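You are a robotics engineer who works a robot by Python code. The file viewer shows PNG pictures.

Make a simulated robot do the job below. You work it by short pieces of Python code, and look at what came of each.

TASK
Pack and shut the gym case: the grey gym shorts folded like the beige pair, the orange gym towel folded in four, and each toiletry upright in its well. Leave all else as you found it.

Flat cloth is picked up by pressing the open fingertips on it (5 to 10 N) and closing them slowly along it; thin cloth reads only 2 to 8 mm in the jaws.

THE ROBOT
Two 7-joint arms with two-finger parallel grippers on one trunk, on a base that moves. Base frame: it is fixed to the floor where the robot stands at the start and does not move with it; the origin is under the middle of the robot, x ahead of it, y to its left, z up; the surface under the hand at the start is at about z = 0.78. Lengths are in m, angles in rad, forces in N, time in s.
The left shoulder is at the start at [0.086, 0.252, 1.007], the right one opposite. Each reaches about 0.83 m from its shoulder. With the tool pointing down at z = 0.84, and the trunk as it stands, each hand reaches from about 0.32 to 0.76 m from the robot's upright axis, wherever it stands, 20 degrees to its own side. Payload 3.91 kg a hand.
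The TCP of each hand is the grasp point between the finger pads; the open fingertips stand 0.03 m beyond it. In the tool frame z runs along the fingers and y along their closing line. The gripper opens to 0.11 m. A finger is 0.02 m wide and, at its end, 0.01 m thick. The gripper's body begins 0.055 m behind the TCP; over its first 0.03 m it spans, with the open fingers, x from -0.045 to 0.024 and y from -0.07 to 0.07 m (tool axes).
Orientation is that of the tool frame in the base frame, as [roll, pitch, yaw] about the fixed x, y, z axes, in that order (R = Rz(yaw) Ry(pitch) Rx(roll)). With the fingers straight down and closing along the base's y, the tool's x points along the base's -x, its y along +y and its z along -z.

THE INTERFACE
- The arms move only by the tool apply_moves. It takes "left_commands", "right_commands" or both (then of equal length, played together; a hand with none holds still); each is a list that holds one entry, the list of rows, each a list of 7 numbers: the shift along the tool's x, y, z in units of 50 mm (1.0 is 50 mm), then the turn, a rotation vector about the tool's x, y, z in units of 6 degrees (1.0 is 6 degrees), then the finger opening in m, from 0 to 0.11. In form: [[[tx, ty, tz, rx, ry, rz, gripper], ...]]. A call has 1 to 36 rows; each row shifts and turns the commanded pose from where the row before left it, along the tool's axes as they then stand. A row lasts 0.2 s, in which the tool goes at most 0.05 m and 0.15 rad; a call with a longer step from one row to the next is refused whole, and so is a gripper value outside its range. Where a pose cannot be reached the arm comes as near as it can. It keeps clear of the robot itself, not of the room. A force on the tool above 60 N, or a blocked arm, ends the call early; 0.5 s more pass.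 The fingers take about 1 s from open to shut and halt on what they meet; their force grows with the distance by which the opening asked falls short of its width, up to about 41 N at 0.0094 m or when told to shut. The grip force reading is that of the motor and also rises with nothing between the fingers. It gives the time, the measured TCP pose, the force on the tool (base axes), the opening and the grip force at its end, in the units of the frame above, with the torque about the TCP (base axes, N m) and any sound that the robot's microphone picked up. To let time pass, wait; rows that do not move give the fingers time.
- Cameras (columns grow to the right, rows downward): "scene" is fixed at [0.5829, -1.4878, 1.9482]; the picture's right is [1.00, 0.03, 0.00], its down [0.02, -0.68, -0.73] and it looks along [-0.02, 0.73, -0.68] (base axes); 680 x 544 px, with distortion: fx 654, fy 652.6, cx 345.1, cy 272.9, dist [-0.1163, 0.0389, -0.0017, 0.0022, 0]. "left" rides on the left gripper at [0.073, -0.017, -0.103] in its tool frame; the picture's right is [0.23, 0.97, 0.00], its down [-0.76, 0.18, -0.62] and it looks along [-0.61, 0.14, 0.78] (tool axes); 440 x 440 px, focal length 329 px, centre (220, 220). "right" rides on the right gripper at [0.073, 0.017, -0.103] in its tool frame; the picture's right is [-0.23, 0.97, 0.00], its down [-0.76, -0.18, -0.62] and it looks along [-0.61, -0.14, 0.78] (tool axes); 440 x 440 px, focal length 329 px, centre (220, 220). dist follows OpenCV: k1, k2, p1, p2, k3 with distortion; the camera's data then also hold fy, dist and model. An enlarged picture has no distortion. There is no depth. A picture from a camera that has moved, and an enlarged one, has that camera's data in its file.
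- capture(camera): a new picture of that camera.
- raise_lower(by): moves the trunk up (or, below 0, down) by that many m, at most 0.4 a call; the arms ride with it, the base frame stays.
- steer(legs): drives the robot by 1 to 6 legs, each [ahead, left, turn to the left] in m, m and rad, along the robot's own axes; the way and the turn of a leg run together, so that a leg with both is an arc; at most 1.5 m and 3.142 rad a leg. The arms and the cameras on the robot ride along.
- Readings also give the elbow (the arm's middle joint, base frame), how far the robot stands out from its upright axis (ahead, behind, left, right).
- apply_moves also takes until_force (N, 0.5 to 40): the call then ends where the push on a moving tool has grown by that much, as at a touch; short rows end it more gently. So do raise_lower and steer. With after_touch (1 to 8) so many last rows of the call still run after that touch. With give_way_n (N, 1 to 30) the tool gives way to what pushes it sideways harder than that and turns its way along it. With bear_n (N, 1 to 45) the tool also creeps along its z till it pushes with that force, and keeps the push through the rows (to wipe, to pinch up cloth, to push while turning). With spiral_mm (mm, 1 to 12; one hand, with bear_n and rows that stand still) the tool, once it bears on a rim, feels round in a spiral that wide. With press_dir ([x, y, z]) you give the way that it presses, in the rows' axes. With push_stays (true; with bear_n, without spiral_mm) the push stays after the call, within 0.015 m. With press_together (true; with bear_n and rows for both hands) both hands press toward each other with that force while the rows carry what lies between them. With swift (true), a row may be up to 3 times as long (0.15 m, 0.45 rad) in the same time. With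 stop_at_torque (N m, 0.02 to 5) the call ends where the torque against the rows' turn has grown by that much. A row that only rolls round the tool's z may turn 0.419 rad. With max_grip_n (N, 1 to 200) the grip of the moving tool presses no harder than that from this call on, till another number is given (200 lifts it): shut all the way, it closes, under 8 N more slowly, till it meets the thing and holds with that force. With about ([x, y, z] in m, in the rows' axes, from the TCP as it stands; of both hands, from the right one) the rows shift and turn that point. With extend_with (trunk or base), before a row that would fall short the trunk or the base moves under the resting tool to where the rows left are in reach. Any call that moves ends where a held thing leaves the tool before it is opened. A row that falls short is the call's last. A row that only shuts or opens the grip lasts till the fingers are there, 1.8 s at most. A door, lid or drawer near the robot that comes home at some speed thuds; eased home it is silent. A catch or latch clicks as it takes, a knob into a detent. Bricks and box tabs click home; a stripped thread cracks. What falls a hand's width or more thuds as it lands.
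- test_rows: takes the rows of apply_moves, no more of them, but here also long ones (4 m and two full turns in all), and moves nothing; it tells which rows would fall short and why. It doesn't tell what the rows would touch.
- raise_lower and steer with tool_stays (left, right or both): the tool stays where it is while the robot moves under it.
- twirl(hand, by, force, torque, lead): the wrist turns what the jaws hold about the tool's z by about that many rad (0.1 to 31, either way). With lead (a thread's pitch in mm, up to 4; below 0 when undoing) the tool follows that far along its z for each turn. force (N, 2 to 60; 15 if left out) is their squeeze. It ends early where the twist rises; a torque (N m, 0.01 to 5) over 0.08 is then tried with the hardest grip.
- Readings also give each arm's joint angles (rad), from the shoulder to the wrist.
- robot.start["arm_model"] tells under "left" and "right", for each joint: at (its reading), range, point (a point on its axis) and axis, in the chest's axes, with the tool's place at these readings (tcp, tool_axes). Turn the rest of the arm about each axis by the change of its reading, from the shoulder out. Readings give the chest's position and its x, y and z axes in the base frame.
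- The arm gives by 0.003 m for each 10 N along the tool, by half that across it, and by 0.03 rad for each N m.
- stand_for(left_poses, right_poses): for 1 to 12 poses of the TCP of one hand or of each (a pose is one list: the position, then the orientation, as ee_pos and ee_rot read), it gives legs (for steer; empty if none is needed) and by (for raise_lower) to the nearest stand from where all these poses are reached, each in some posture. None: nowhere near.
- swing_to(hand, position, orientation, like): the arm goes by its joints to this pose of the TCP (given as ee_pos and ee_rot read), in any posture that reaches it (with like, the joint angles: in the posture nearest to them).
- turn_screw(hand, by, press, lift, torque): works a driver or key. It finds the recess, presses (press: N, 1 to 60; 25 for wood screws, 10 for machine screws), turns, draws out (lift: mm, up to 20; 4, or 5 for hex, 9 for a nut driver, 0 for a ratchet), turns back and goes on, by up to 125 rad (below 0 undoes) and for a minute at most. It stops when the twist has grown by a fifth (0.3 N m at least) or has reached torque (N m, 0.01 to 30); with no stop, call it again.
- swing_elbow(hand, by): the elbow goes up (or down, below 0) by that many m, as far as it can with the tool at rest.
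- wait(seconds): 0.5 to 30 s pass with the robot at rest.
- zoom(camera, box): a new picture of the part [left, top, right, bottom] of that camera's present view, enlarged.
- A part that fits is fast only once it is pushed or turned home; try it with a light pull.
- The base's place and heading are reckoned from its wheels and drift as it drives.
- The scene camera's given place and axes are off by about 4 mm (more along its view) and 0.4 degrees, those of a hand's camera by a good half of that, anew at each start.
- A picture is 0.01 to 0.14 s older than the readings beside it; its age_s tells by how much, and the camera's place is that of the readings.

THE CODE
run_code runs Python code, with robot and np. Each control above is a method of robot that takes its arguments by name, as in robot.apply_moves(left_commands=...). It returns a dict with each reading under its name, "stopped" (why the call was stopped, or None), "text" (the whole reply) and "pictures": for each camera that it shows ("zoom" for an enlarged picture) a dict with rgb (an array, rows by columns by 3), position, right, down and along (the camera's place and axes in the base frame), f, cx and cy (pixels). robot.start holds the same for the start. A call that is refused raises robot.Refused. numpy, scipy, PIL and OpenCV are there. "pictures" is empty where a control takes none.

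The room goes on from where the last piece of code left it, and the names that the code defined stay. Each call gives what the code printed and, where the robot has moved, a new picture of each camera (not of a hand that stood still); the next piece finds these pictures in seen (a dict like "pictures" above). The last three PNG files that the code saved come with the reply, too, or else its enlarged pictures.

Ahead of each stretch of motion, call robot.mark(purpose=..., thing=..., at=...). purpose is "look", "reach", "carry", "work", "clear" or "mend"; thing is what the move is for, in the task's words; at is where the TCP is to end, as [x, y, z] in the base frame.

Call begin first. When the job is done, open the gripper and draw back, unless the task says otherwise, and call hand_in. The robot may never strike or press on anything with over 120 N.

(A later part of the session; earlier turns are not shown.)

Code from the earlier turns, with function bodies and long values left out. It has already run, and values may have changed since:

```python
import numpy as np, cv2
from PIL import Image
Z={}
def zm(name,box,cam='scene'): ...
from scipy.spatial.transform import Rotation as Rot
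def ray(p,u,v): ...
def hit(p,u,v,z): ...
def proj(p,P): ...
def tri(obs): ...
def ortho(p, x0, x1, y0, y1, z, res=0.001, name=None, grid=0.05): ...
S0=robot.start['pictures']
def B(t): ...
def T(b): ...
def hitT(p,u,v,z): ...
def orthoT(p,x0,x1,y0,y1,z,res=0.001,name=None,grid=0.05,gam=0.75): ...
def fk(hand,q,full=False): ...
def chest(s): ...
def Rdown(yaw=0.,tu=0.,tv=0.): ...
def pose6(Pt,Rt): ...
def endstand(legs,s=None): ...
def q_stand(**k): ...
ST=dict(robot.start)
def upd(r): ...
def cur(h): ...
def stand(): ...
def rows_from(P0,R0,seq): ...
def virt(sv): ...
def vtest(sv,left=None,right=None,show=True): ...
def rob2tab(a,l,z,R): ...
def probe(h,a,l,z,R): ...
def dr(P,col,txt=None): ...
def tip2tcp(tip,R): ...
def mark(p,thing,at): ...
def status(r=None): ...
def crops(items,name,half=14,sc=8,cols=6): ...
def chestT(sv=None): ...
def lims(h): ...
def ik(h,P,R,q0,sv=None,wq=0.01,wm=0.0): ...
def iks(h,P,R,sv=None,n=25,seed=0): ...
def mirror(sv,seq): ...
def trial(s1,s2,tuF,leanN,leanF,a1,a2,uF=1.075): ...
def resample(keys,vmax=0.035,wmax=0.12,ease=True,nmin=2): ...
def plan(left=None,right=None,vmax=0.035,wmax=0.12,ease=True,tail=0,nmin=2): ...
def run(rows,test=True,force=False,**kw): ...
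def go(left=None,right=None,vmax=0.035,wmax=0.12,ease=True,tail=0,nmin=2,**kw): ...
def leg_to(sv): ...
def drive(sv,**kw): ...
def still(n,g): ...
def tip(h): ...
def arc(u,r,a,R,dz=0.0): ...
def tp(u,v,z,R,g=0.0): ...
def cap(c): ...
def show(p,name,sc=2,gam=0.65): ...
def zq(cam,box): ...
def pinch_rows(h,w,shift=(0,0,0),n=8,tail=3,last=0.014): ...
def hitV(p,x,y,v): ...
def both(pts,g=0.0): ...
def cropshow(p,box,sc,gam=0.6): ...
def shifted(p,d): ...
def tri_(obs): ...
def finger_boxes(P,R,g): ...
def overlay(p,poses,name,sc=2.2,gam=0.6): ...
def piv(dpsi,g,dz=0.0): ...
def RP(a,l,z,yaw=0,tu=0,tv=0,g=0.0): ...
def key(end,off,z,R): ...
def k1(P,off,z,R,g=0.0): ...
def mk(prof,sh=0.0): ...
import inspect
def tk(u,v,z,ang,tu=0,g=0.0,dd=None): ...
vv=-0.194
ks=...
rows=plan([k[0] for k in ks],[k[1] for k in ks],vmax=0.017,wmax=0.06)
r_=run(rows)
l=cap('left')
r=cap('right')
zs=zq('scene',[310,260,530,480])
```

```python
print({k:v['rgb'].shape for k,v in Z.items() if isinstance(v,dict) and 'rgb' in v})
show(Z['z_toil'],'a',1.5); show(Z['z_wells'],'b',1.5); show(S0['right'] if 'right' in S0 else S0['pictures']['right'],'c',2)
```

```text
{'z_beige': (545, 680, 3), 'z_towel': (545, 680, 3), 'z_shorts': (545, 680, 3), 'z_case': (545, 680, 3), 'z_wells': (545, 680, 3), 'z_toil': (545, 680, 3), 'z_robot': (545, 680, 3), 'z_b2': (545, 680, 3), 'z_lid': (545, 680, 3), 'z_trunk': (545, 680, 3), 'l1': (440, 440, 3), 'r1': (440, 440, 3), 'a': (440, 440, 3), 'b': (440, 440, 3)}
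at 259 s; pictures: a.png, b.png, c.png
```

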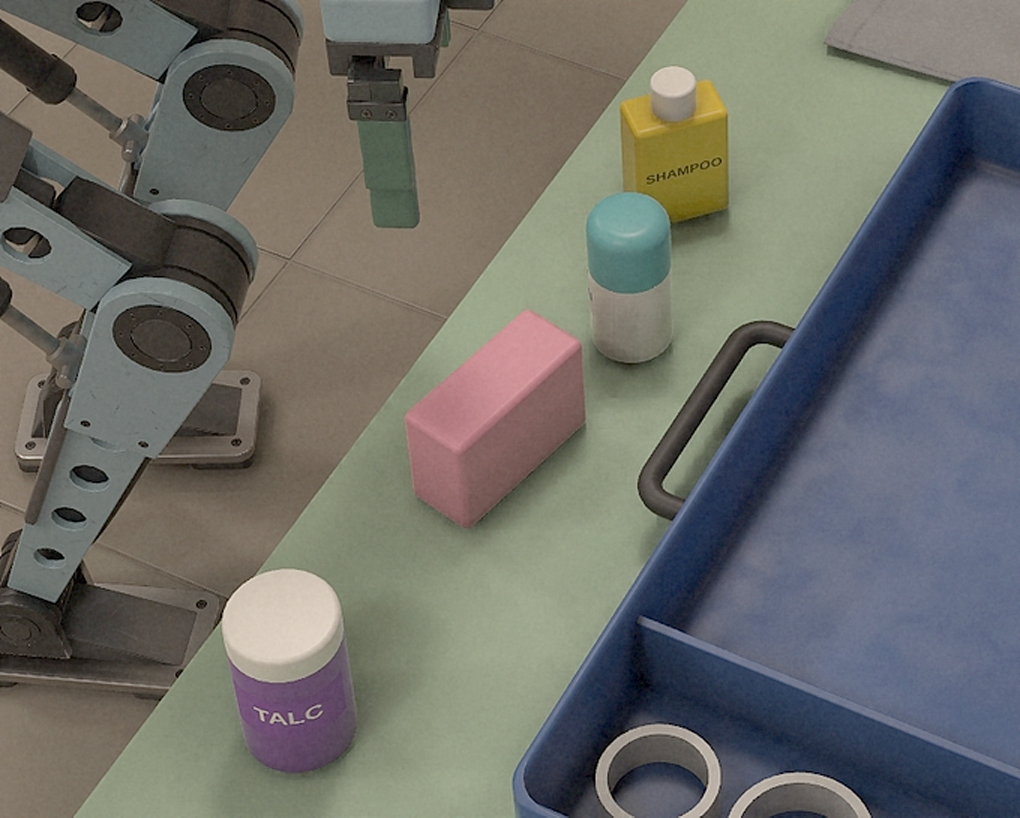

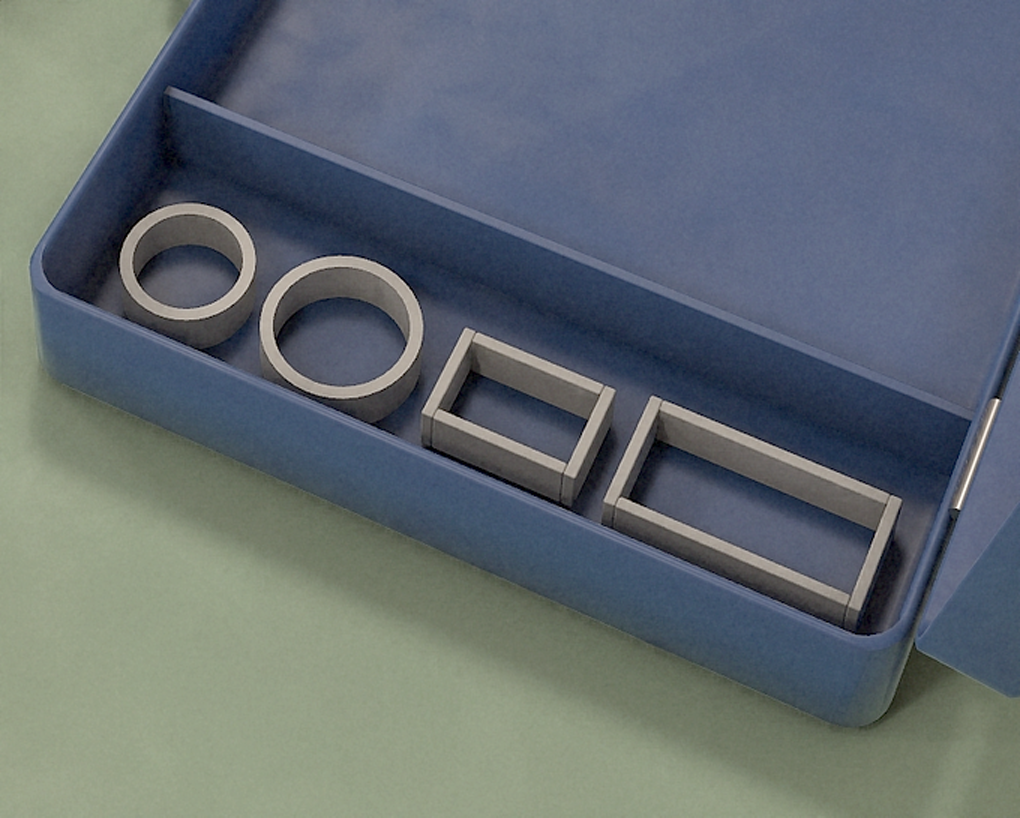

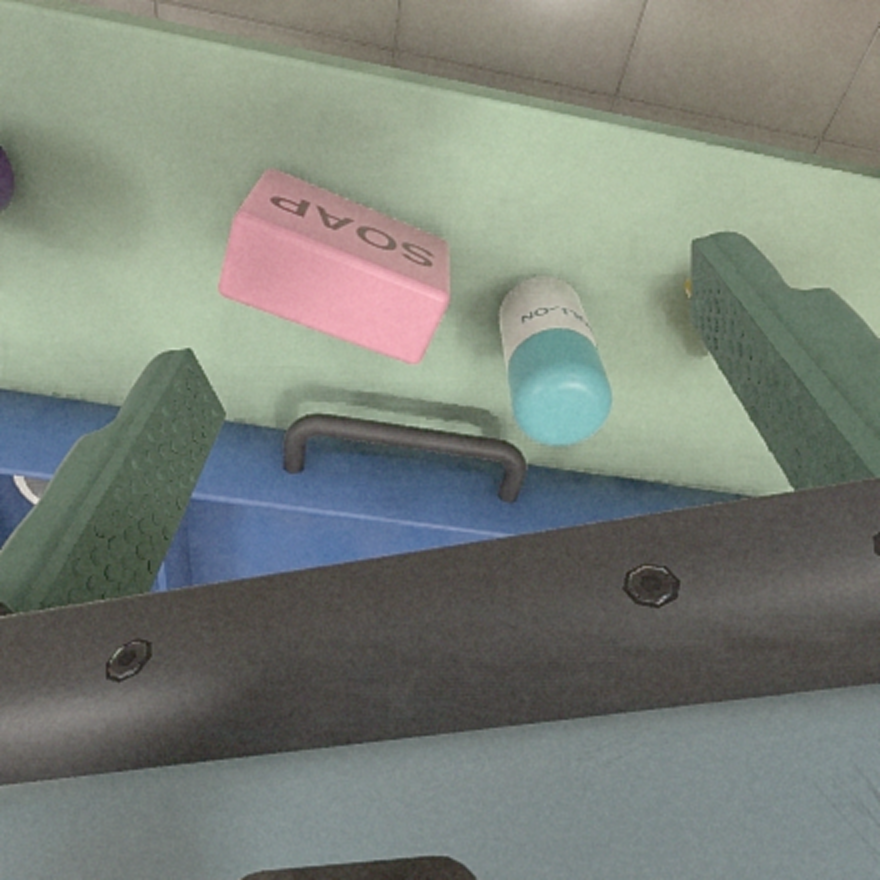

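```python
zt=Z['z_toil']; zw=Z['z_wells']
def H(p,x,y,z,s=1.5): return hitT(p,x/s,y/s,z)
def height(p,base,x,y,s=1.5):
    zs_=np.arange(0.78,0.92,0.0005); e=[np.linalg.norm((H(p,x,y,z,s)-base)[:2]) for z in zs_]; i=np.argmin(e); return zs_[i],e[i]
# soap
b1=H(zt,468,528,0.781); b2=H(zt,585,425,0.781); b0=H(zt,414,497,0.781)
print('soap base',b0,b1,b2,np.linalg.norm(b2-b1),np.linalg.norm(b1-b0),np.degrees(np.arctan2(*(b2-b1)[[1,0]])))
print(height(zt,b1,460,450),height(zt,b2,582,343),height(zt,b0,404,415))
for z in (0.835,):
    c=[H(zt,*q,z) for q in [(404,415),(460,450),(583,343),(528,309)]]; print(np.array(c),np.mean(c,0))
# shampoo
s1=H(zt,729,208,0.781); s0=H(zt,672,222,0.781); print('sh',s1,s0,np.degrees(np.arctan2(*(s1-s0)[[1,0]])),height(zt,s1,728,114))
for z in (0.848,):
    c=[H(zt,*q,z) for q in [(620,102),(637,135),(728,114),(711,81)]]; print(np.array(c),np.mean(c,0),np.linalg.norm(c[2]-c[1]),np.linalg.norm(c[1]-c[0]),np.degrees(np.arctan2(*(c[2]-c[1])[[1,0]])))
    print('cap',height(zt,np.mean(c,0),673,82))
# talc
print('talc',H(zt,298,772,0.781),[ (z,H(zt,283,611,z)) for z in (0.85,0.86,0.87)], np.linalg.norm(H(zt,222,611,0.86)-H(zt,343,611,0.86)))
print('roll',H(zt,633,363,0.781),np.linalg.norm(H(zt,587,240,0.85)-H(zt,671,240,0.85)))
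# wells
for z in (0.81,0.815,0.82):
    print(z,'small',H(zw,188,262,z),np.linalg.norm(H(zw,133,262,z)-H(zw,243,262,z)),'big',H(zw,342,327,z),np.linalg.norm(H(zw,273,327,z)-H(zw,411,327,z)))
    c=[H(zw,*q,z) for q in [(474,344),(602,394),(566,464),(437,408)]]; print('  rect',np.mean(c,0),np.linalg.norm(c[1]-c[0]),np.linalg.norm(c[2]-c[1]))
    c=[H(zw,*q,z) for q in [(659,413),(887,503),(849,595),(619,496)]]; print('  rect',np.mean(c,0),np.linalg.norm(c[1]-c[0]),np.linalg.norm(c[2]-c[1]))
print(height(zw,H(zw,656,440,0.785),659,413))
```

```text
soap base [ 0.5817 -0.3687  0.781 ] [ 0.6149 -0.3736  0.781 ] [ 0.6354 -0.2924  0.781 ] 0.08376525079726993 0.03359482545853681 75.81158130595942
(np.float64(0.8399999999999934), np.float64(0.0003386471152508658)) (np.float64(0.8429999999999931), np.float64(0.0011216964357762477)) (np.float64(0.8429999999999931), np.float64(0.000261017229974681))
[[ 0.5778 -0.363   0.835 ]
 [ 0.6126 -0.3699  0.835 ]
 [ 0.6332 -0.2857  0.835 ]
 [ 0.5982 -0.278   0.835 ]] [ 0.6055 -0.3242  0.835 ]
sh [ 0.6338 -0.1269  0.781 ] [ 0.611  -0.1493  0.781 ] 44.56837564149811 (np.float64(0.8514999999999922), np.float64(0.00020907936003287518))
[[ 0.5773 -0.14    0.848 ]
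 [ 0.5966 -0.1579  0.848 ]
 [ 0.6322 -0.1235  0.848 ]
 [ 0.6131 -0.1051  0.848 ]] [ 0.6048 -0.1316  0.848 ] 0.04950445377975879 0.0263361734140972 44.0456974726348
cap (np.float64(0.8669999999999904), np.float64(0.0002844491807755647))
talc [ 0.6145 -0.5262  0.781 ] [(0.85, array([ 0.5948, -0.4936,  0.85  ])), (0.86, array([ 0.5997, -0.4993,  0.86  ])), (0.87, array([ 0.6047, -0.5051,  0.87  ]))] 0.05328838573010777
roll [ 0.6381 -0.2459  0.781 ] 0.04193642099137681
0.81 small [ 0.7717 -0.475   0.81  ] 0.044480423959479515 big [ 0.8406 -0.475   0.81  ] 0.054876348970063424
  rect [ 0.9172 -0.4751  0.81  ] 0.05398050418627987 0.03403671893196797
  rect [ 1.0136 -0.4752  0.81  ] 0.09204854685978481 0.04189756368410714
0.815 small [ 0.7733 -0.4779  0.815 ] 0.04428502585739081 big [ 0.8419 -0.4779  0.815 ] 0.05463528259785245
  rect [ 0.9182 -0.4779  0.815 ] 0.0537433731715799 0.03388719899288874
  rect [ 1.0141 -0.4781  0.815 ] 0.09164418669962061 0.041713511831690746
0.82 small [ 0.7749 -0.4807  0.82  ] 0.044089627755302105 big [ 0.8432 -0.4807  0.82  ] 0.054394216225641785
  rect [ 0.9192 -0.4808  0.82  ] 0.053506242156880046 0.03373767905380968
  rect [ 1.0147 -0.4809  0.82  ] 0.0912398265394561 0.04152945997927412
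(np.float64(0.8049999999999973), np.float64(0.0002878562255699994))
at 259 s; pictures: none, as the robot has not moved
```

```python
z1=zq('scene',[545,205,665,325]); show(z1,'a',1.5)
z2=zq('scene',[440,200,680,540]); show(z2,'b',1.5)
print(z1['rgb'].shape,z2['rgb'].shape)
print(ST.keys()); print(T(ST['chest_pos']) if 'chest_pos' in ST else '')
```

```text
(545, 680, 3) (545, 680, 3)
dict_keys(['stopped', 'text', 't', 'left_ee_pos', 'left_ee_rot', 'left_contact_force', 'left_ft_torque', 'left_opening', 'left_grip_force', 'left_joint angles', 'left_elbow', 'right_ee_pos', 'right_ee_rot', 'right_contact_force', 'right_ft_torque', 'right_opening', 'right_grip_force', 'right_joint angles', 'right_elbow', 'trunk travel left (down, up)', 'robot x, y, heading', 'stands out', 'chest position', 'chest axes', 'pictures', 'arm_model', "left joints allow a turn about the tool's z of", "right joints allow a turn about the tool's z of", 'left_mean force', 'right_mean force', 'stopped in row 6 (right hand)'])

at 259 s; pictures: a.png, b.png
```

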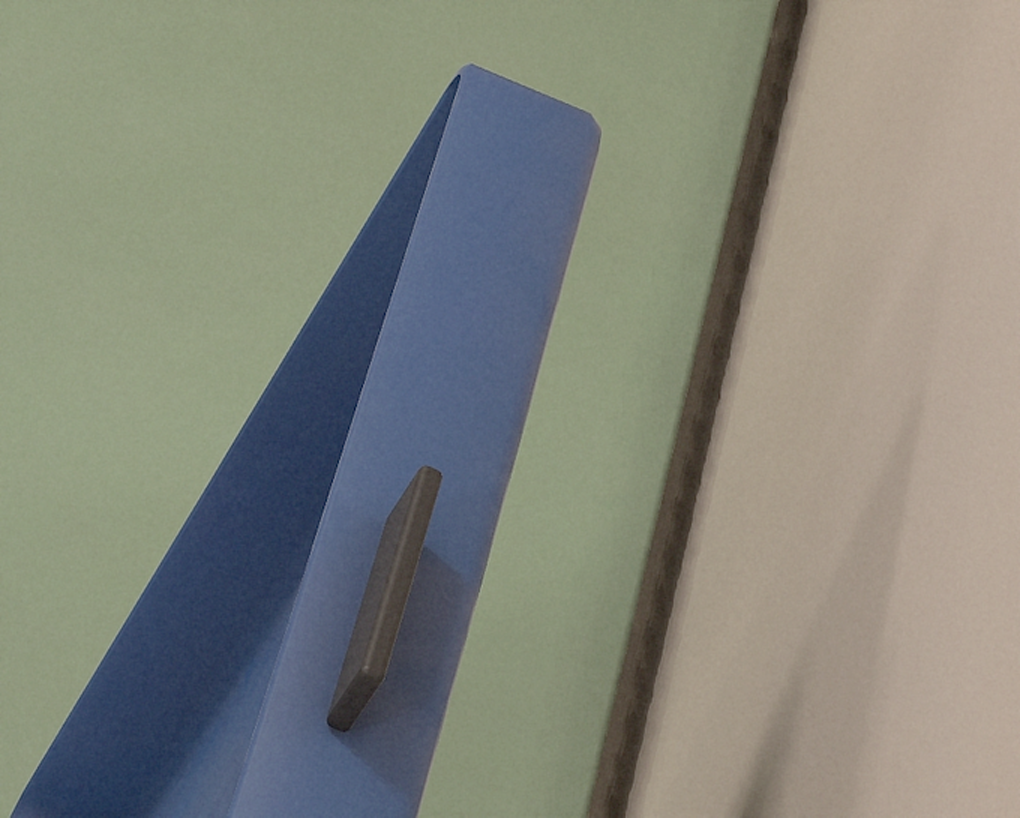

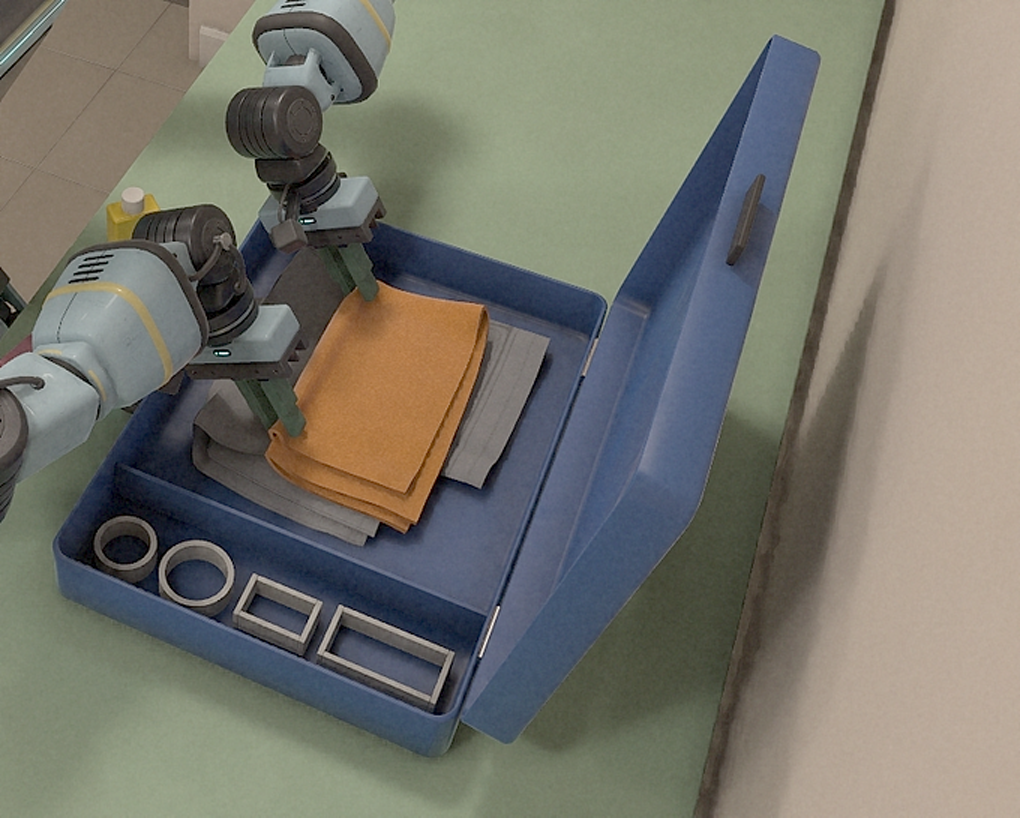

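```python
off=np.array([0.002,0.015,0])
IT={'shampoo':(np.array([0.606,-0.133,0])+off,44),'roll':(np.array([0.629,-0.229,0])+off,30),'soap':(np.array([0.6085,-0.328,0])+off,76),'talc':(np.array([0.602,-0.502,0])+off,0)}
WL={'roll':np.array([0.7704,-0.4727,0])+off,'talc':np.array([0.8396,-0.4727,0])+off,'shampoo':np.array([0.9164,-0.4728,0])+off,'soap':np.array([1.0132,-0.473,0])+off}
def seq(n,yaw=None):
    p,y=IT[n]; y=y if yaw is None else yaw; w=WL[n]
    return [tp(p[0],p[1],0.93,Rdown(y),0.06),tp(p[0],p[1],0.825,Rdown(y),0.06),tp(p[0],p[1],0.93,Rdown(y),0.06),tp(w[0],w[1],0.93,Rdown(0),0.06),tp(w[0],w[1],0.825,Rdown(0),0.06),tp(w[0],w[1],0.93,Rdown(0),0.06)]
for sv in [(0.29,-0.40,0),(0.27,-0.38,0),(0.27,-0.34,0),(0.27,-0.30,0)]:
    print('=====',sv)
    for h,n in [('left','shampoo'),('left','roll'),('left','soap'),('right','soap'),('right','talc'),('right','roll')]:
        o='right' if h=='left' else 'left'
        park=[tp(sv[0]+0.35,sv[1]+(0.3 if o=='left' else -0.3),0.98,Rdown(45 if o=='left' else 30),0.06)]
        s=seq(n); park=park*(len(s)+1)
        s=[tp(sv[0]+0.4,sv[1]+(0.15 if h=='left' else -0.15),0.98,Rdown(45),0.06)]+s
        t=vtest(sv,**{h:s,o:park},show=False)['text']; print(h,n,t[:260])
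```

```text
===== (0.29, -0.4, 0)
left shampoo left hand would fall short: row 2, 3, 4, 5, 6, 7 (row 2: joint 4 at its end (1 is at the shoulder); short by 0.006 m and 0.0 rad; no clear posture reaches the last pose from here; it does with the base 0.1 m ahead and 0.0 to the left; it does with the tool tur
left roll every row is in reach
left soap left hand would fall short: row 5, 6, 7 (row 5: the arm would meet the robot's body; short by 0.09 m and 0.262 rad; no clear posture reaches the last pose from here; it does with the base 0.2 m ahead and 0.0 to the left; with extend_with the robot looks for a 
right soap right hand would fall short: row 5, 6, 7 (row 5: the arm is stretched; short by 0.049 m and 0.14 rad; no clear posture reaches the last pose from here; it does with the base 0.1 m ahead and 0.0 to the left; it does with the tool turned by [-0.227, -0.471, 0.0]
right talc every row is in reach
right roll right hand would fall short: row 2, 3, 4 (row 2: the arm would meet the robot's body; short by 0.025 m and 0.017 rad; another posture of the arm reaches the last pose; with extend_with the robot looks for a place from which the rows are in reach)
===== (0.27, -0.38, 0)
left shampoo left hand would fall short: row 5, 6, 7 (row 5: the arm would meet the robot's body; short by 0.037 m and 0.07 rad; no clear posture reaches the last pose from here; it does with the base 0.1 m ahead and 0.0 to the left; it does with the tool turned by [-0.209
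left roll every row is in reach
left soap left hand would fall short: row 5, 6, 7 (row 5: the arm would meet the robot's body; short by 0.119 m and 0.367 rad; no clear posture reaches the last pose from here; it does with the base 0.2 m ahead and 0.0 to the left; with extend_with the robot looks for a
right soap right hand would fall short: row 5, 6, 7 (row 5: the arm is stretched; short by 0.065 m and 0.192 rad; no clear posture reaches the last pose from here; it does with the base 0.2 m ahead and 0.0 to the left; with extend_with the robot looks for a place from wh
right talc every row is in reach
right roll every row is in reach
===== (0.27, -0.34, 0)
left shampoo left hand would fall short: row 5, 6, 7 (row 5: the arm would meet the robot's body; short by 0.064 m and 0.105 rad; no clear posture reaches the last pose from here; it does with the base 0.071 m ahead and -0.071 to the left; it does with the tool turned by [
left roll every row is in reach
left soap left hand would fall short: row 5, 6, 7 (row 5: the arm would meet the robot's body; short by 0.148 m and 0.454 rad; no clear posture reaches the last pose from here; it does with the base 0.141 m ahead and -0.141 to the left; with extend_with the robot looks 
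right soap right hand would fall short: row 5, 6, 7 (row 5: the arm is stretched; short by 0.052 m and 0.157 rad; no clear posture reaches the last pose from here; it does with the base 0.1 m ahead and 0.0 to the left; it does with the tool turned by [-0.227, -0.471, 0.0
right talc every row is in reach
right roll every row is in reach
===== (0.27, -0.3, 0)
left shampoo left hand would fall short: row 5, 6, 7 (row 5: the arm would meet the robot's body; short by 0.094 m and 0.157 rad; no clear posture reaches the last pose from here; it does with the base 0.141 m ahead and -0.141 to the left; with extend_with the robot looks 
left roll left hand would fall short: row 5, 6, 7 (row 5: the arm would meet the robot's body; short by 0.021 m and 0.035 rad; no clear posture reaches the last pose from here; it does with the base 0.0 m ahead and -0.1 to the left; with extend_with the robot looks for 
left soap left hand would fall short: row 5, 6, 7 (row 5: the arm would meet the robot's body; short by 0.182 m and 0.559 rad; no clear posture reaches the last pose from here; it does with the base 0.212 m ahead and -0.212 to the left; with extend_with the robot looks 
right soap right hand would fall short: row 5, 6, 7 (row 5: the arm is stretched; short by 0.042 m and 0.122 rad; no clear posture reaches the last pose from here; it does with the base 0.1 m ahead and 0.0 to the left; it does with the tool turned by [-0.227, -0.471, 0.0
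right talc every row is in reach
right roll every row is in reach
at 259 s; pictures: scene
```

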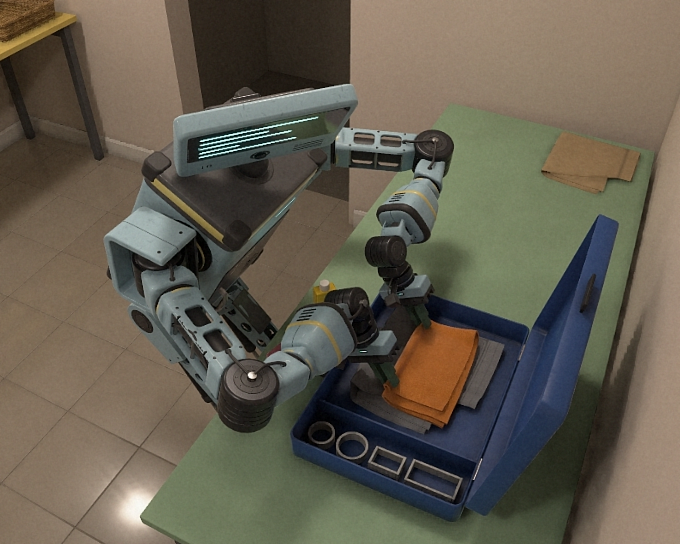

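```python
def Rlean(yaw,lean):
    return Rot.from_euler('z',yaw,degrees=True).as_matrix()@Rdown(0,lean)
def seq(n,y,lean,y2=0):
    p=IT[n][0]; w=WL[n]
    return [tp(p[0],p[1],0.93,Rlean(y,lean),0.06),tp(p[0],p[1],0.825,Rlean(y,lean),0.06),tp(p[0],p[1],0.93,Rlean(y,lean),0.06),tp(w[0],w[1],0.93,Rlean(y2,lean),0.06),tp(w[0],w[1],0.825,Rlean(y2,lean),0.06),tp(w[0],w[1],0.93,Rlean(y2,lean),0.06)]
import re
def brief(t):
    if 'every row' in t: return 'OK'
    m=re.search(r'(left|right) hand would fall short: (row [\d, ]+)\((.*?)short by ([\d.]+) m',t); return '%s %s %s %s'%(m.group(1),m.group(2),m.group(3)[7:32],m.group(4)) if m else t[:100]
for sv in [(0.27,-0.20,0),(0.27,-0.25,0),(0.29,-0.18,-10),(0.29,-0.14,-10),(0.31,-0.14,0)]:
    print('=====',sv)
    for n,y,lean in [('shampoo',44,0),('shampoo',44,20),('roll',30,0),('roll',45,15),('soap',76,20),('soap',76,30),('talc',0,0)]:
        park=[tp(sv[0]+0.35,sv[1]+0.35,0.98,Rdown(45),0.06)]
        s=seq(n,y,lean); park=park*(len(s)+1)
        s=[tp(sv[0]+0.4,sv[1]-0.1,0.98,Rdown(45),0.06)]+s
        t=vtest(sv,right=s,left=park,show=False)['text']; print(n,y,lean,brief(t))
```

```text
===== (0.27, -0.2, 0)
shampoo 44 0 OK
shampoo 44 20 OK
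roll 30 0 OK
roll 45 15 OK
soap 76 20 OK
soap 76 30 right row 2, 3, 4  joint 4 at its end (1 is  0.013
talc 0 0 OK
===== (0.27, -0.25, 0)
shampoo 44 0 OK
shampoo 44 20 OK
roll 30 0 OK
roll 45 15 OK
soap 76 20 OK
soap 76 30 OK
talc 0 0 OK
===== (0.29, -0.18, -10)
shampoo 44 0 OK
shampoo 44 20 OK
roll 30 0 OK
roll 45 15 OK
soap 76 20 OK
soap 76 30 OK
talc 0 0 OK
===== (0.29, -0.14, -10)
shampoo 44 0 OK
shampoo 44 20 OK
roll 30 0 OK
roll 45 15 OK
soap 76 20 OK
soap 76 30 OK
talc 0 0 OK
===== (0.31, -0.14, 0)
shampoo 44 0 OK
shampoo 44 20 right row 2, 4  the arm would meet the ro 0.007
roll 30 0 OK
roll 45 15 right row 2, 3, 4, 5  joint 4 at its end (1 is  0.003
soap 76 20 right row 2, 3, 4, 5  joint 4 at its end (1 is  0.046
soap 76 30 right row 2, 3, 4, 5  joint 4 at its end (1 is  0.059
talc 0 0 right row 2, 3, 4  joint 4 at its end (1 is  0.058
at 259 s; pictures: scene
```

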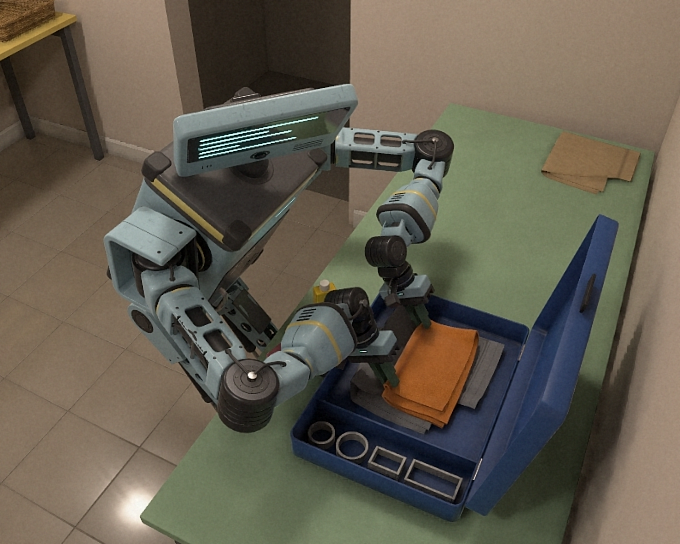

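```python
mark('clear','orange gym towel',[0.69,-0.29,0.99])
r_=run({'left':still(1,0.036),'right':still(1,0.036)},test=False)
pl,pr=tip('left'),tip('right')
R30=Rdown(90,30)
L=[tp(pl[0]-0.022,pl[1],pl[2]+0.04,R30,0.036),tp(0.80,-0.07,0.94,Rdown(85,20),0.036),tp(0.74,0.12,0.98,Rdown(50,0),0.036)]
Rr=[tp(pr[0]-0.022,pr[1],pr[2]+0.04,R30,0.036),tp(0.795,pr[1],0.93,Rdown(87,20,5),0.045),tp(0.70,-0.305,0.93,Rlean(76,20),0.065)]
r_=go(L,Rr,vmax=0.035,wmax=0.11); status(r_)
zs=zq('scene',[320,270,530,480]); show(zs,'a',1.5)
```

```text
stopped: None
left P [0.7393 0.1195 1.0107] z [ 0.0025  0.0005 -1.    ] y [-0.7646  0.6445 -0.0016] open 0.0359 gf 0.0 F [ 0.01    0.2234 -0.5   ] elb [0.5593 0.3616 1.1331] q [2.363, 1.232, -1.506, 2.224, -1.307, 1.766, -1.244]
right P [ 0.6977 -0.3135  0.9582] z [ 0.0879  0.3295 -0.94  ] y [-0.9698  0.2437 -0.0053] open 0.0648 gf 0.1 F [-0.2741 -0.122   0.2   ] elb [ 0.6572 -0.6794  1.083 ] q [2.016, 0.852, -1.316, 2.449, 1.592, -1.401, 0.265]
stand [ 0.3479 -0.194  -0.6372] t 263.1 trunk [-0.36, 0.154]
at 263 s; pictures: scene, right, left, a.png
```

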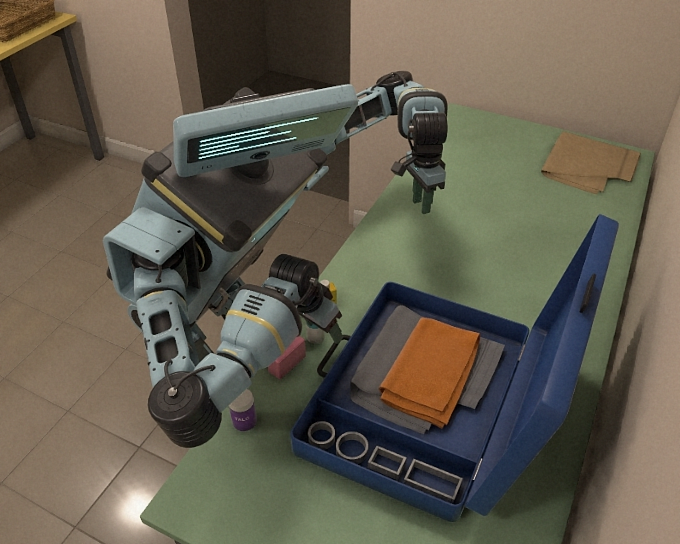

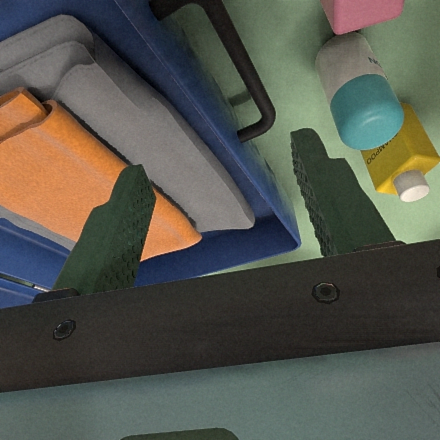

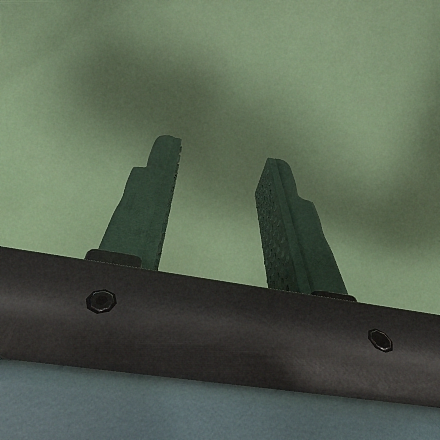

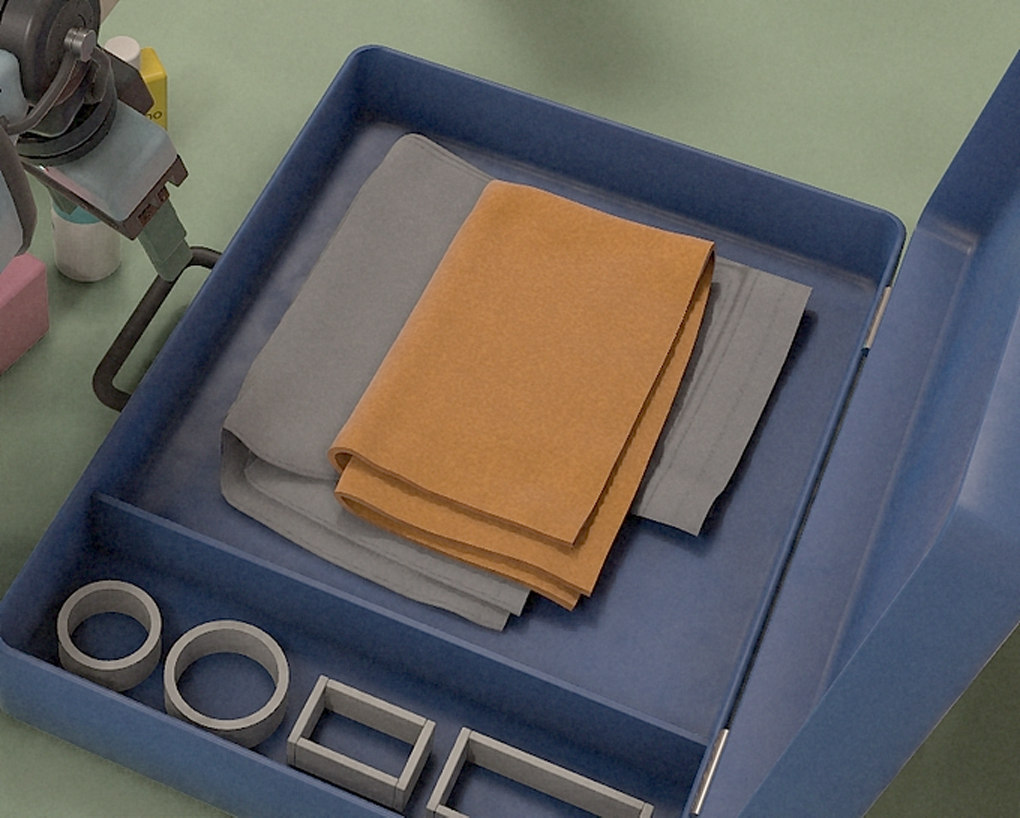

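```python
Z['r_pre']=seen['right']; Z['towel_done']=zs
mark('reach','soap',[0.62,-0.34,0.958])
r_=drive((0.27,-0.22,0)); status(r_)
r=cap('right'); show(r,'c',2); Z['r_soap0']=r
zs=zq('scene',[200,260,400,460]); show(zs,'a',1.5)
```

```text
steer None [ 0.2694 -0.2167  0.2223]
stopped: None
left P [0.6552 0.0982 1.0106] z [ 0.0024  0.0019 -1.    ] y [-0.7736  0.6337 -0.0006] open 0.0359 gf 0.0 F [ 0.2234 -0.01   -0.1   ] elb [0.4724 0.3374 1.1331] q [2.363, 1.232, -1.506, 2.224, -1.309, 1.766, -1.241]
right P [ 0.6191 -0.3358  0.9584] z [ 0.0811  0.3274 -0.9414] y [-0.9728  0.2314 -0.0034] open 0.0648 gf 0.0 F [-0.4368  0.2434 -0.1   ] elb [ 0.5838 -0.7013  1.083 ] q [2.016, 0.853, -1.316, 2.447, 1.595, -1.403, 0.262]
stand [ 0.2694 -0.2167  0.2223] t 264.5 trunk [-0.359, 0.155]
at 264 s; pictures: scene, right, left, c.png, a.png
```

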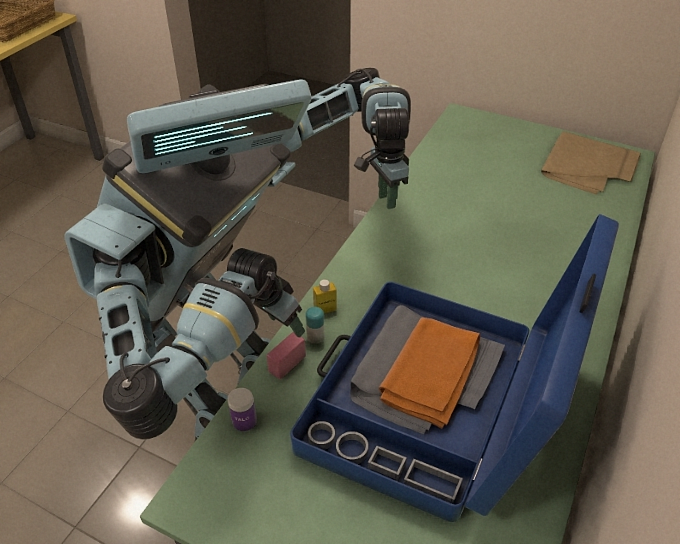

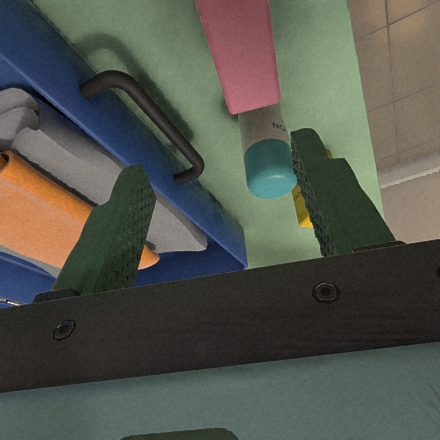

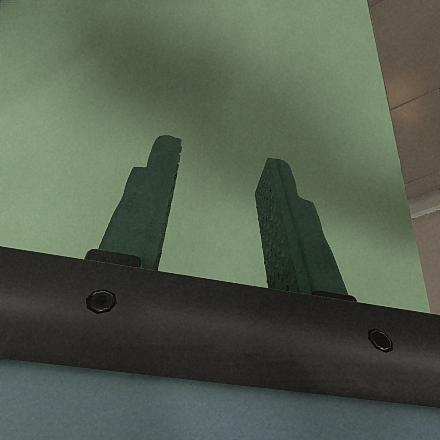

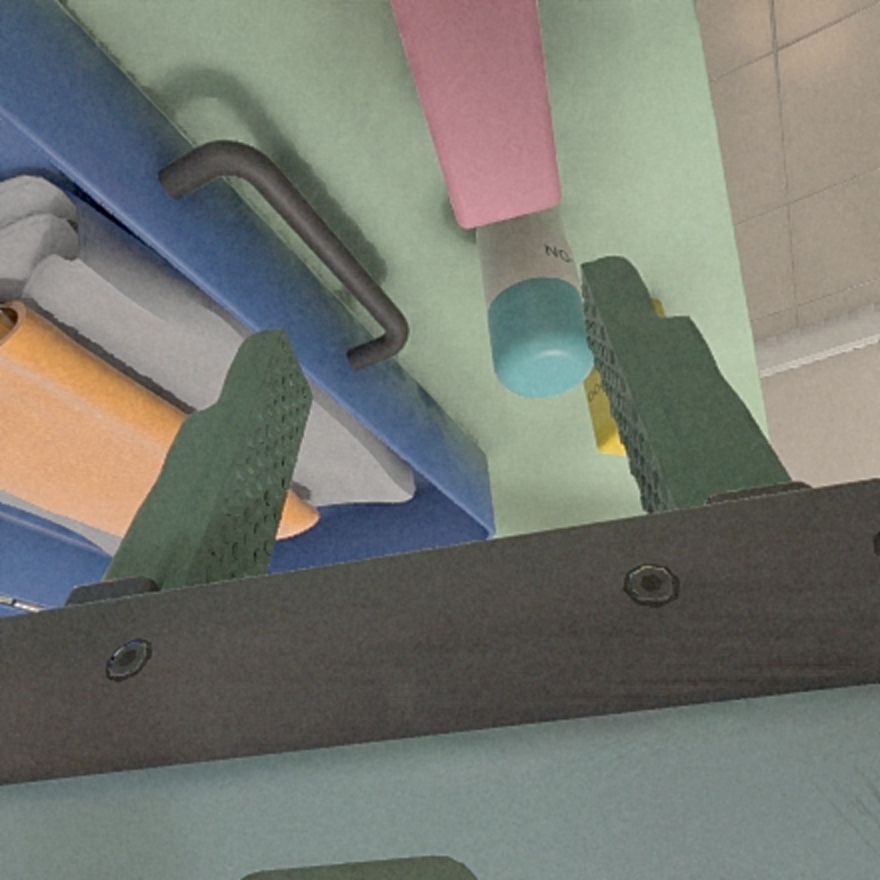

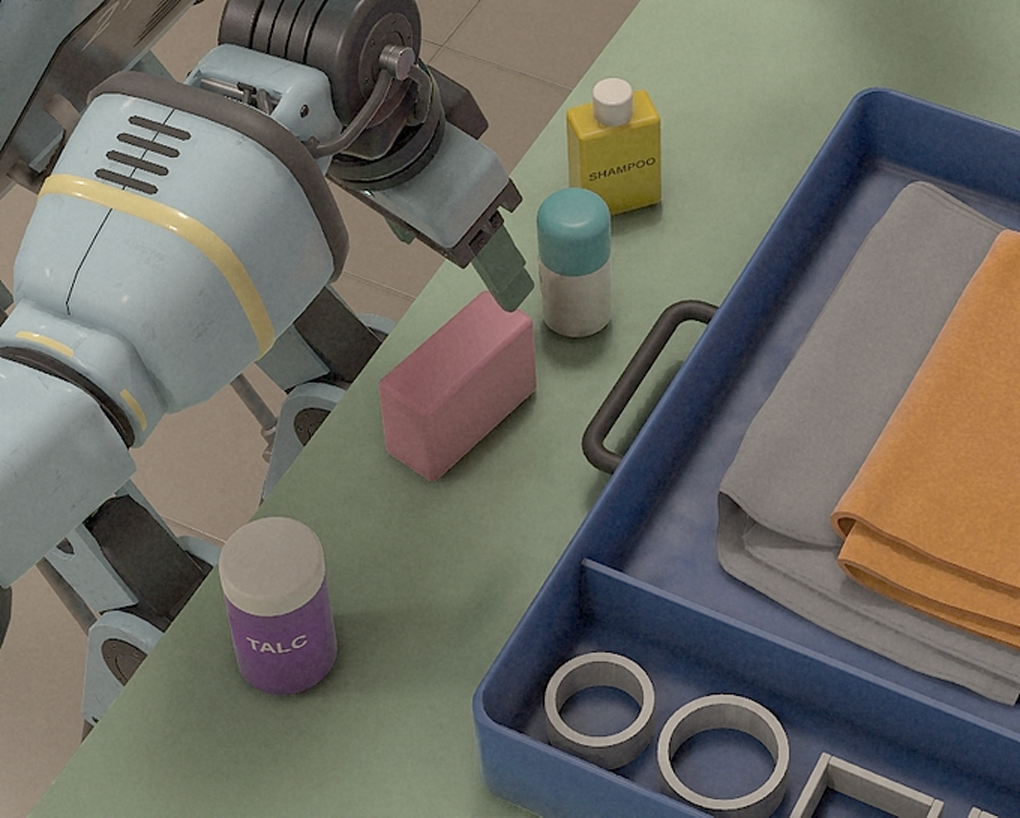

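```python
for z in (0.838,0.842):
    c=[H(r,*q,z,2) for q in [(459,230),(562,207),(391,0),(538,0)]]
    print(z,np.array(c),np.linalg.norm(c[0]-c[1]),np.degrees(np.arctan2(*(c[0]-c[2])[[1,0]])),np.degrees(np.arctan2(*(c[1]-c[3])[[1,0]])))
def box_pts(c,l,w,z0,z1,yaw):
    a=np.radians(yaw); ex=np.array([np.cos(a),np.sin(a),0]); ey=np.array([-np.sin(a),np.cos(a),0]); c=np.array([c[0],c[1],0.])
    q=[c+sx*l/2*ex+sy*w/2*ey for sx,sy in [(1,1),(1,-1),(-1,-1),(-1,1),(1,1)]]
    return [np.array([p+[0,0,z] for p in q]) for z in (z0,z1)]+[np.array([p+[0,0,z0],p+[0,0,z1]]) for p in q[:4]]
def cyl_pts(c,d,zs):
    t=np.linspace(0,2*np.pi,49); return [np.stack([c[0]+d/2*np.cos(t),c[1]+d/2*np.sin(t),np.full_like(t,z)],1) for z in zs]
def wire(p,groups,name,sc=2,gam=0.65,crop=None):
    im=cv2.resize(np.clip(255*(p['rgb']/255.)**gam,0,255).astype(np.uint8),None,fx=sc,fy=sc,interpolation=cv2.INTER_CUBIC)
    cols=[(255,0,0),(0,255,0),(0,255,255),(255,255,0),(255,0,255),(255,255,255)]
    for i,g in enumerate(groups):
        for ln in g:
            uv=(proj(p,np.array([B(x) for x in ln]))+0.0)*sc
            cv2.polylines(im,[np.round(uv*16).astype(np.int32)],False,cols[i%6],1,cv2.LINE_AA,4)
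    if crop: im=im[crop[1]:crop[3],crop[0]:crop[2]]
    Image.fromarray(im).save(name+'.png')
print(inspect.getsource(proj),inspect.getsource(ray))
def scene_models(o):
    o=np.array([o[0],o[1]])
    return [box_pts(np.array([0.6085,-0.328])+o,0.086,0.036,0.781,0.842,76),cyl_pts(np.array([0.629,-0.229])+o,0.040,[0.781,0.83,0.86]),box_pts(np.array([0.606,-0.133])+o,0.050,0.027,0.781,0.851,44),cyl_pts(np.array([0.602,-0.502])+o,0.051,[0.781,0.865])]
wire(r,scene_models((0.0,0.012)),'c'); wire(zs,scene_models((0,0)),'a',1.5); wire(Z['r_pre'],scene_models((0.0,0.012)),'b')
```

```text
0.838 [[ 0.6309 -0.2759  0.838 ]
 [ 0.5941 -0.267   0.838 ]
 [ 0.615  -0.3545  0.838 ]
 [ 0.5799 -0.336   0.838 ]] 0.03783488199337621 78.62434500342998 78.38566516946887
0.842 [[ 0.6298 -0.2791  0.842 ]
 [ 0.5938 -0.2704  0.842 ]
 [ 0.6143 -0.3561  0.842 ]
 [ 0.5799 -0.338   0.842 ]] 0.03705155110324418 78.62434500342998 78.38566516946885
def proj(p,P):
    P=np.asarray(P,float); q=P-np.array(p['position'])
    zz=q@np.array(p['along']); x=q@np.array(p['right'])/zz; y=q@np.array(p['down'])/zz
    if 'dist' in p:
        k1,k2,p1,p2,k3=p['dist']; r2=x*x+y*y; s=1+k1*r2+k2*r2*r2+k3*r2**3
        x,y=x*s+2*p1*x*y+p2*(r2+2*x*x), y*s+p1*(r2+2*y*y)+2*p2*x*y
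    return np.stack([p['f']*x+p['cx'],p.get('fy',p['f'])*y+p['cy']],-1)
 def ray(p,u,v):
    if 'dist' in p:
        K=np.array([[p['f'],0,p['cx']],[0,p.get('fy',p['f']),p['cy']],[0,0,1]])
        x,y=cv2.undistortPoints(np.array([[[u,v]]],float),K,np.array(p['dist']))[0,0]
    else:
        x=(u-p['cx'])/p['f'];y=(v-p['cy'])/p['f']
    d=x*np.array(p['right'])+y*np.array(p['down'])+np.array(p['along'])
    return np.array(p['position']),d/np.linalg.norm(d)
at 264 s; pictures: c.png, a.png, b.png
```

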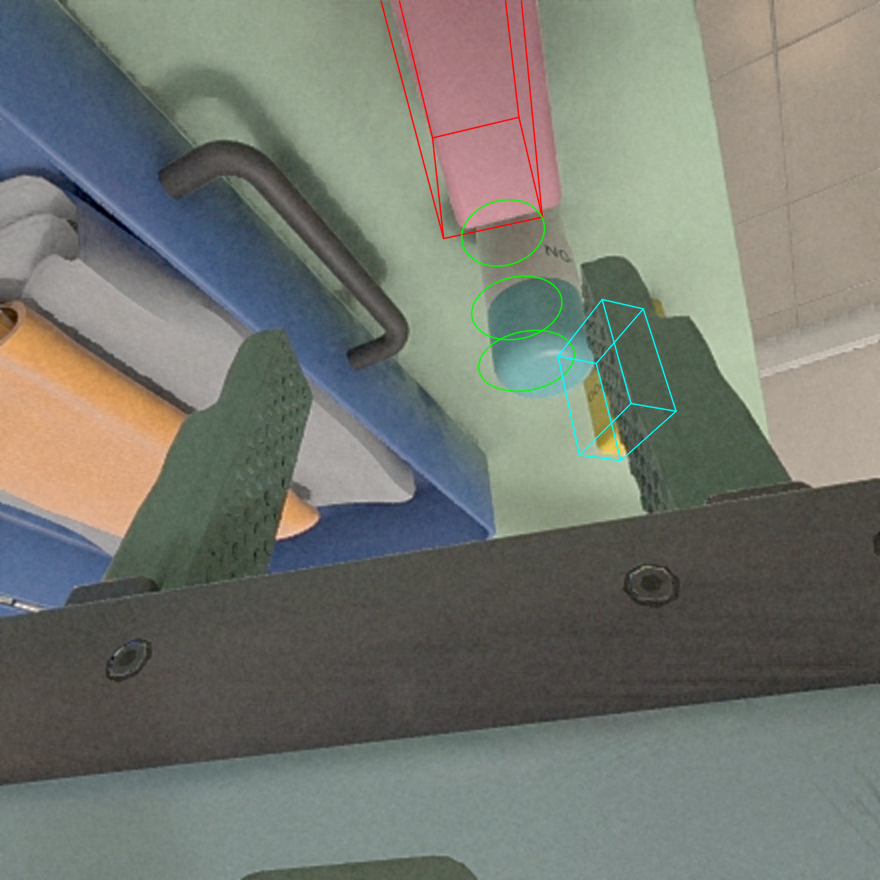

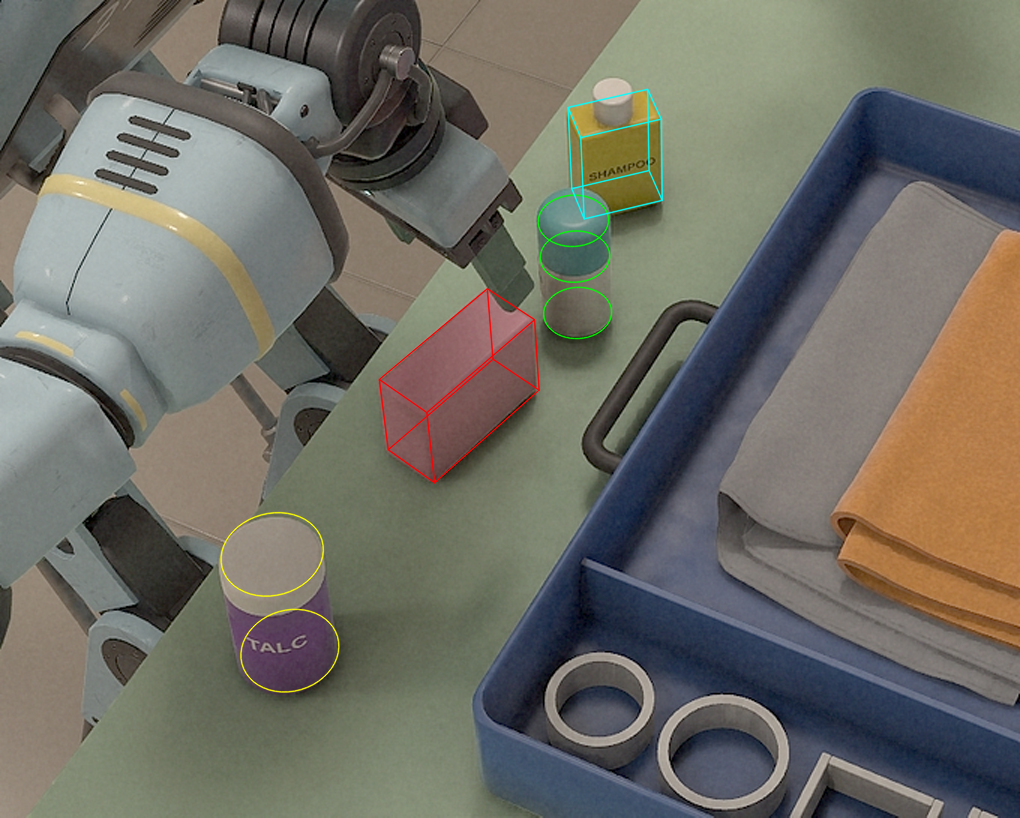

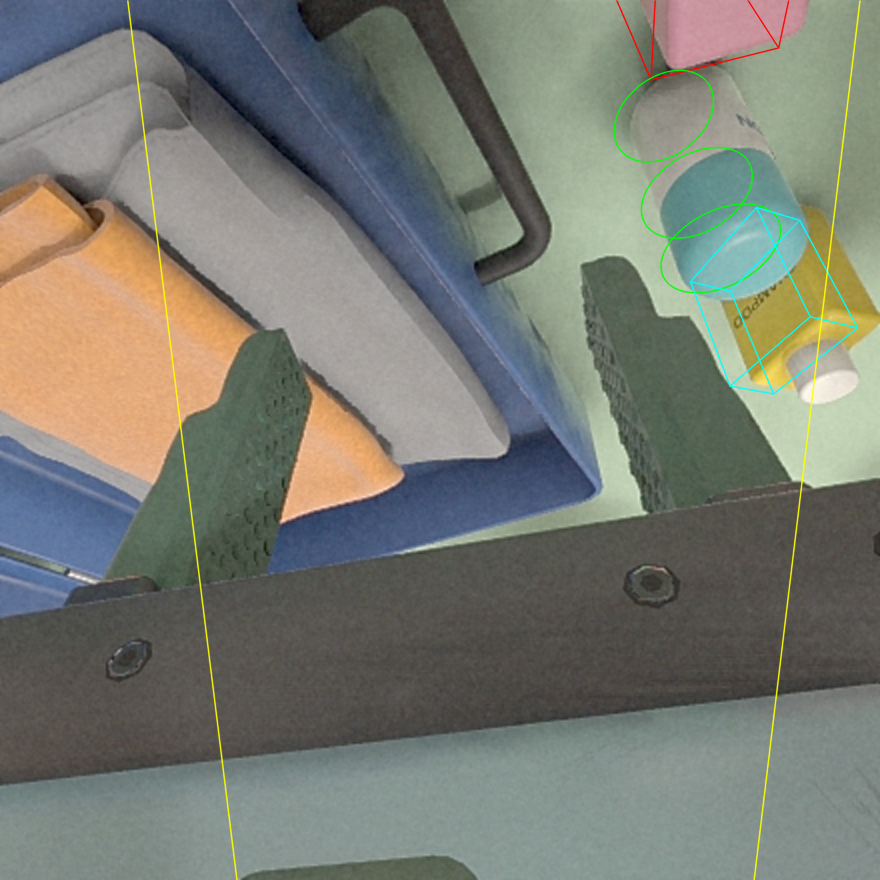

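```python
sc_=np.array([0.603,-0.3168]); ya=78; ex=np.array([np.cos(np.radians(ya)),np.sin(np.radians(ya))])
Rs=Rlean(ya,20); g0=sc_+0.004*ex
mark('reach','soap',list(tp(g0[0],g0[1],0.818,Rs)[0]))
r_=go(right=[tp(*(g0-0.008*ex),0.868,Rs,0.06),tp(*g0,0.818,Rs,0.058)],vmax=0.028); status(r_)
r=cap('right'); Z['r_soap1']=r
wire(r,[box_pts(sc_,0.086,0.036,0.781,0.842,ya)],'c')
zs=zq('scene',[240,290,360,410]); show(zs,'a',1.3)
```

```text
stopped: None
left P [0.6555 0.0983 1.0102] z [ 0.0024  0.0019 -1.    ] y [-0.7736  0.6337 -0.0006] open 0.0359 gf 0.0 F [ 0.0707  0.5788 -0.1   ] elb [0.4724 0.3374 1.1331] q [2.363, 1.23, -1.506, 2.224, -1.309, 1.766, -1.241]
right P [ 0.6027 -0.3223  0.8469] z [ 0.0712  0.3325 -0.9404] y [-0.9787  0.2054 -0.0015] open 0.0585 gf 0.0 F [-0.3654 -0.1627  0.    ] elb [ 0.578  -0.6937  1.0179] q [1.777, 0.824, -1.522, 2.463, 1.194, -1.288, 0.278]
stand [ 0.2691 -0.2168  0.2223] t 266.7 trunk [-0.359, 0.155]
at 267 s; pictures: scene, right, c.png, a.png
```

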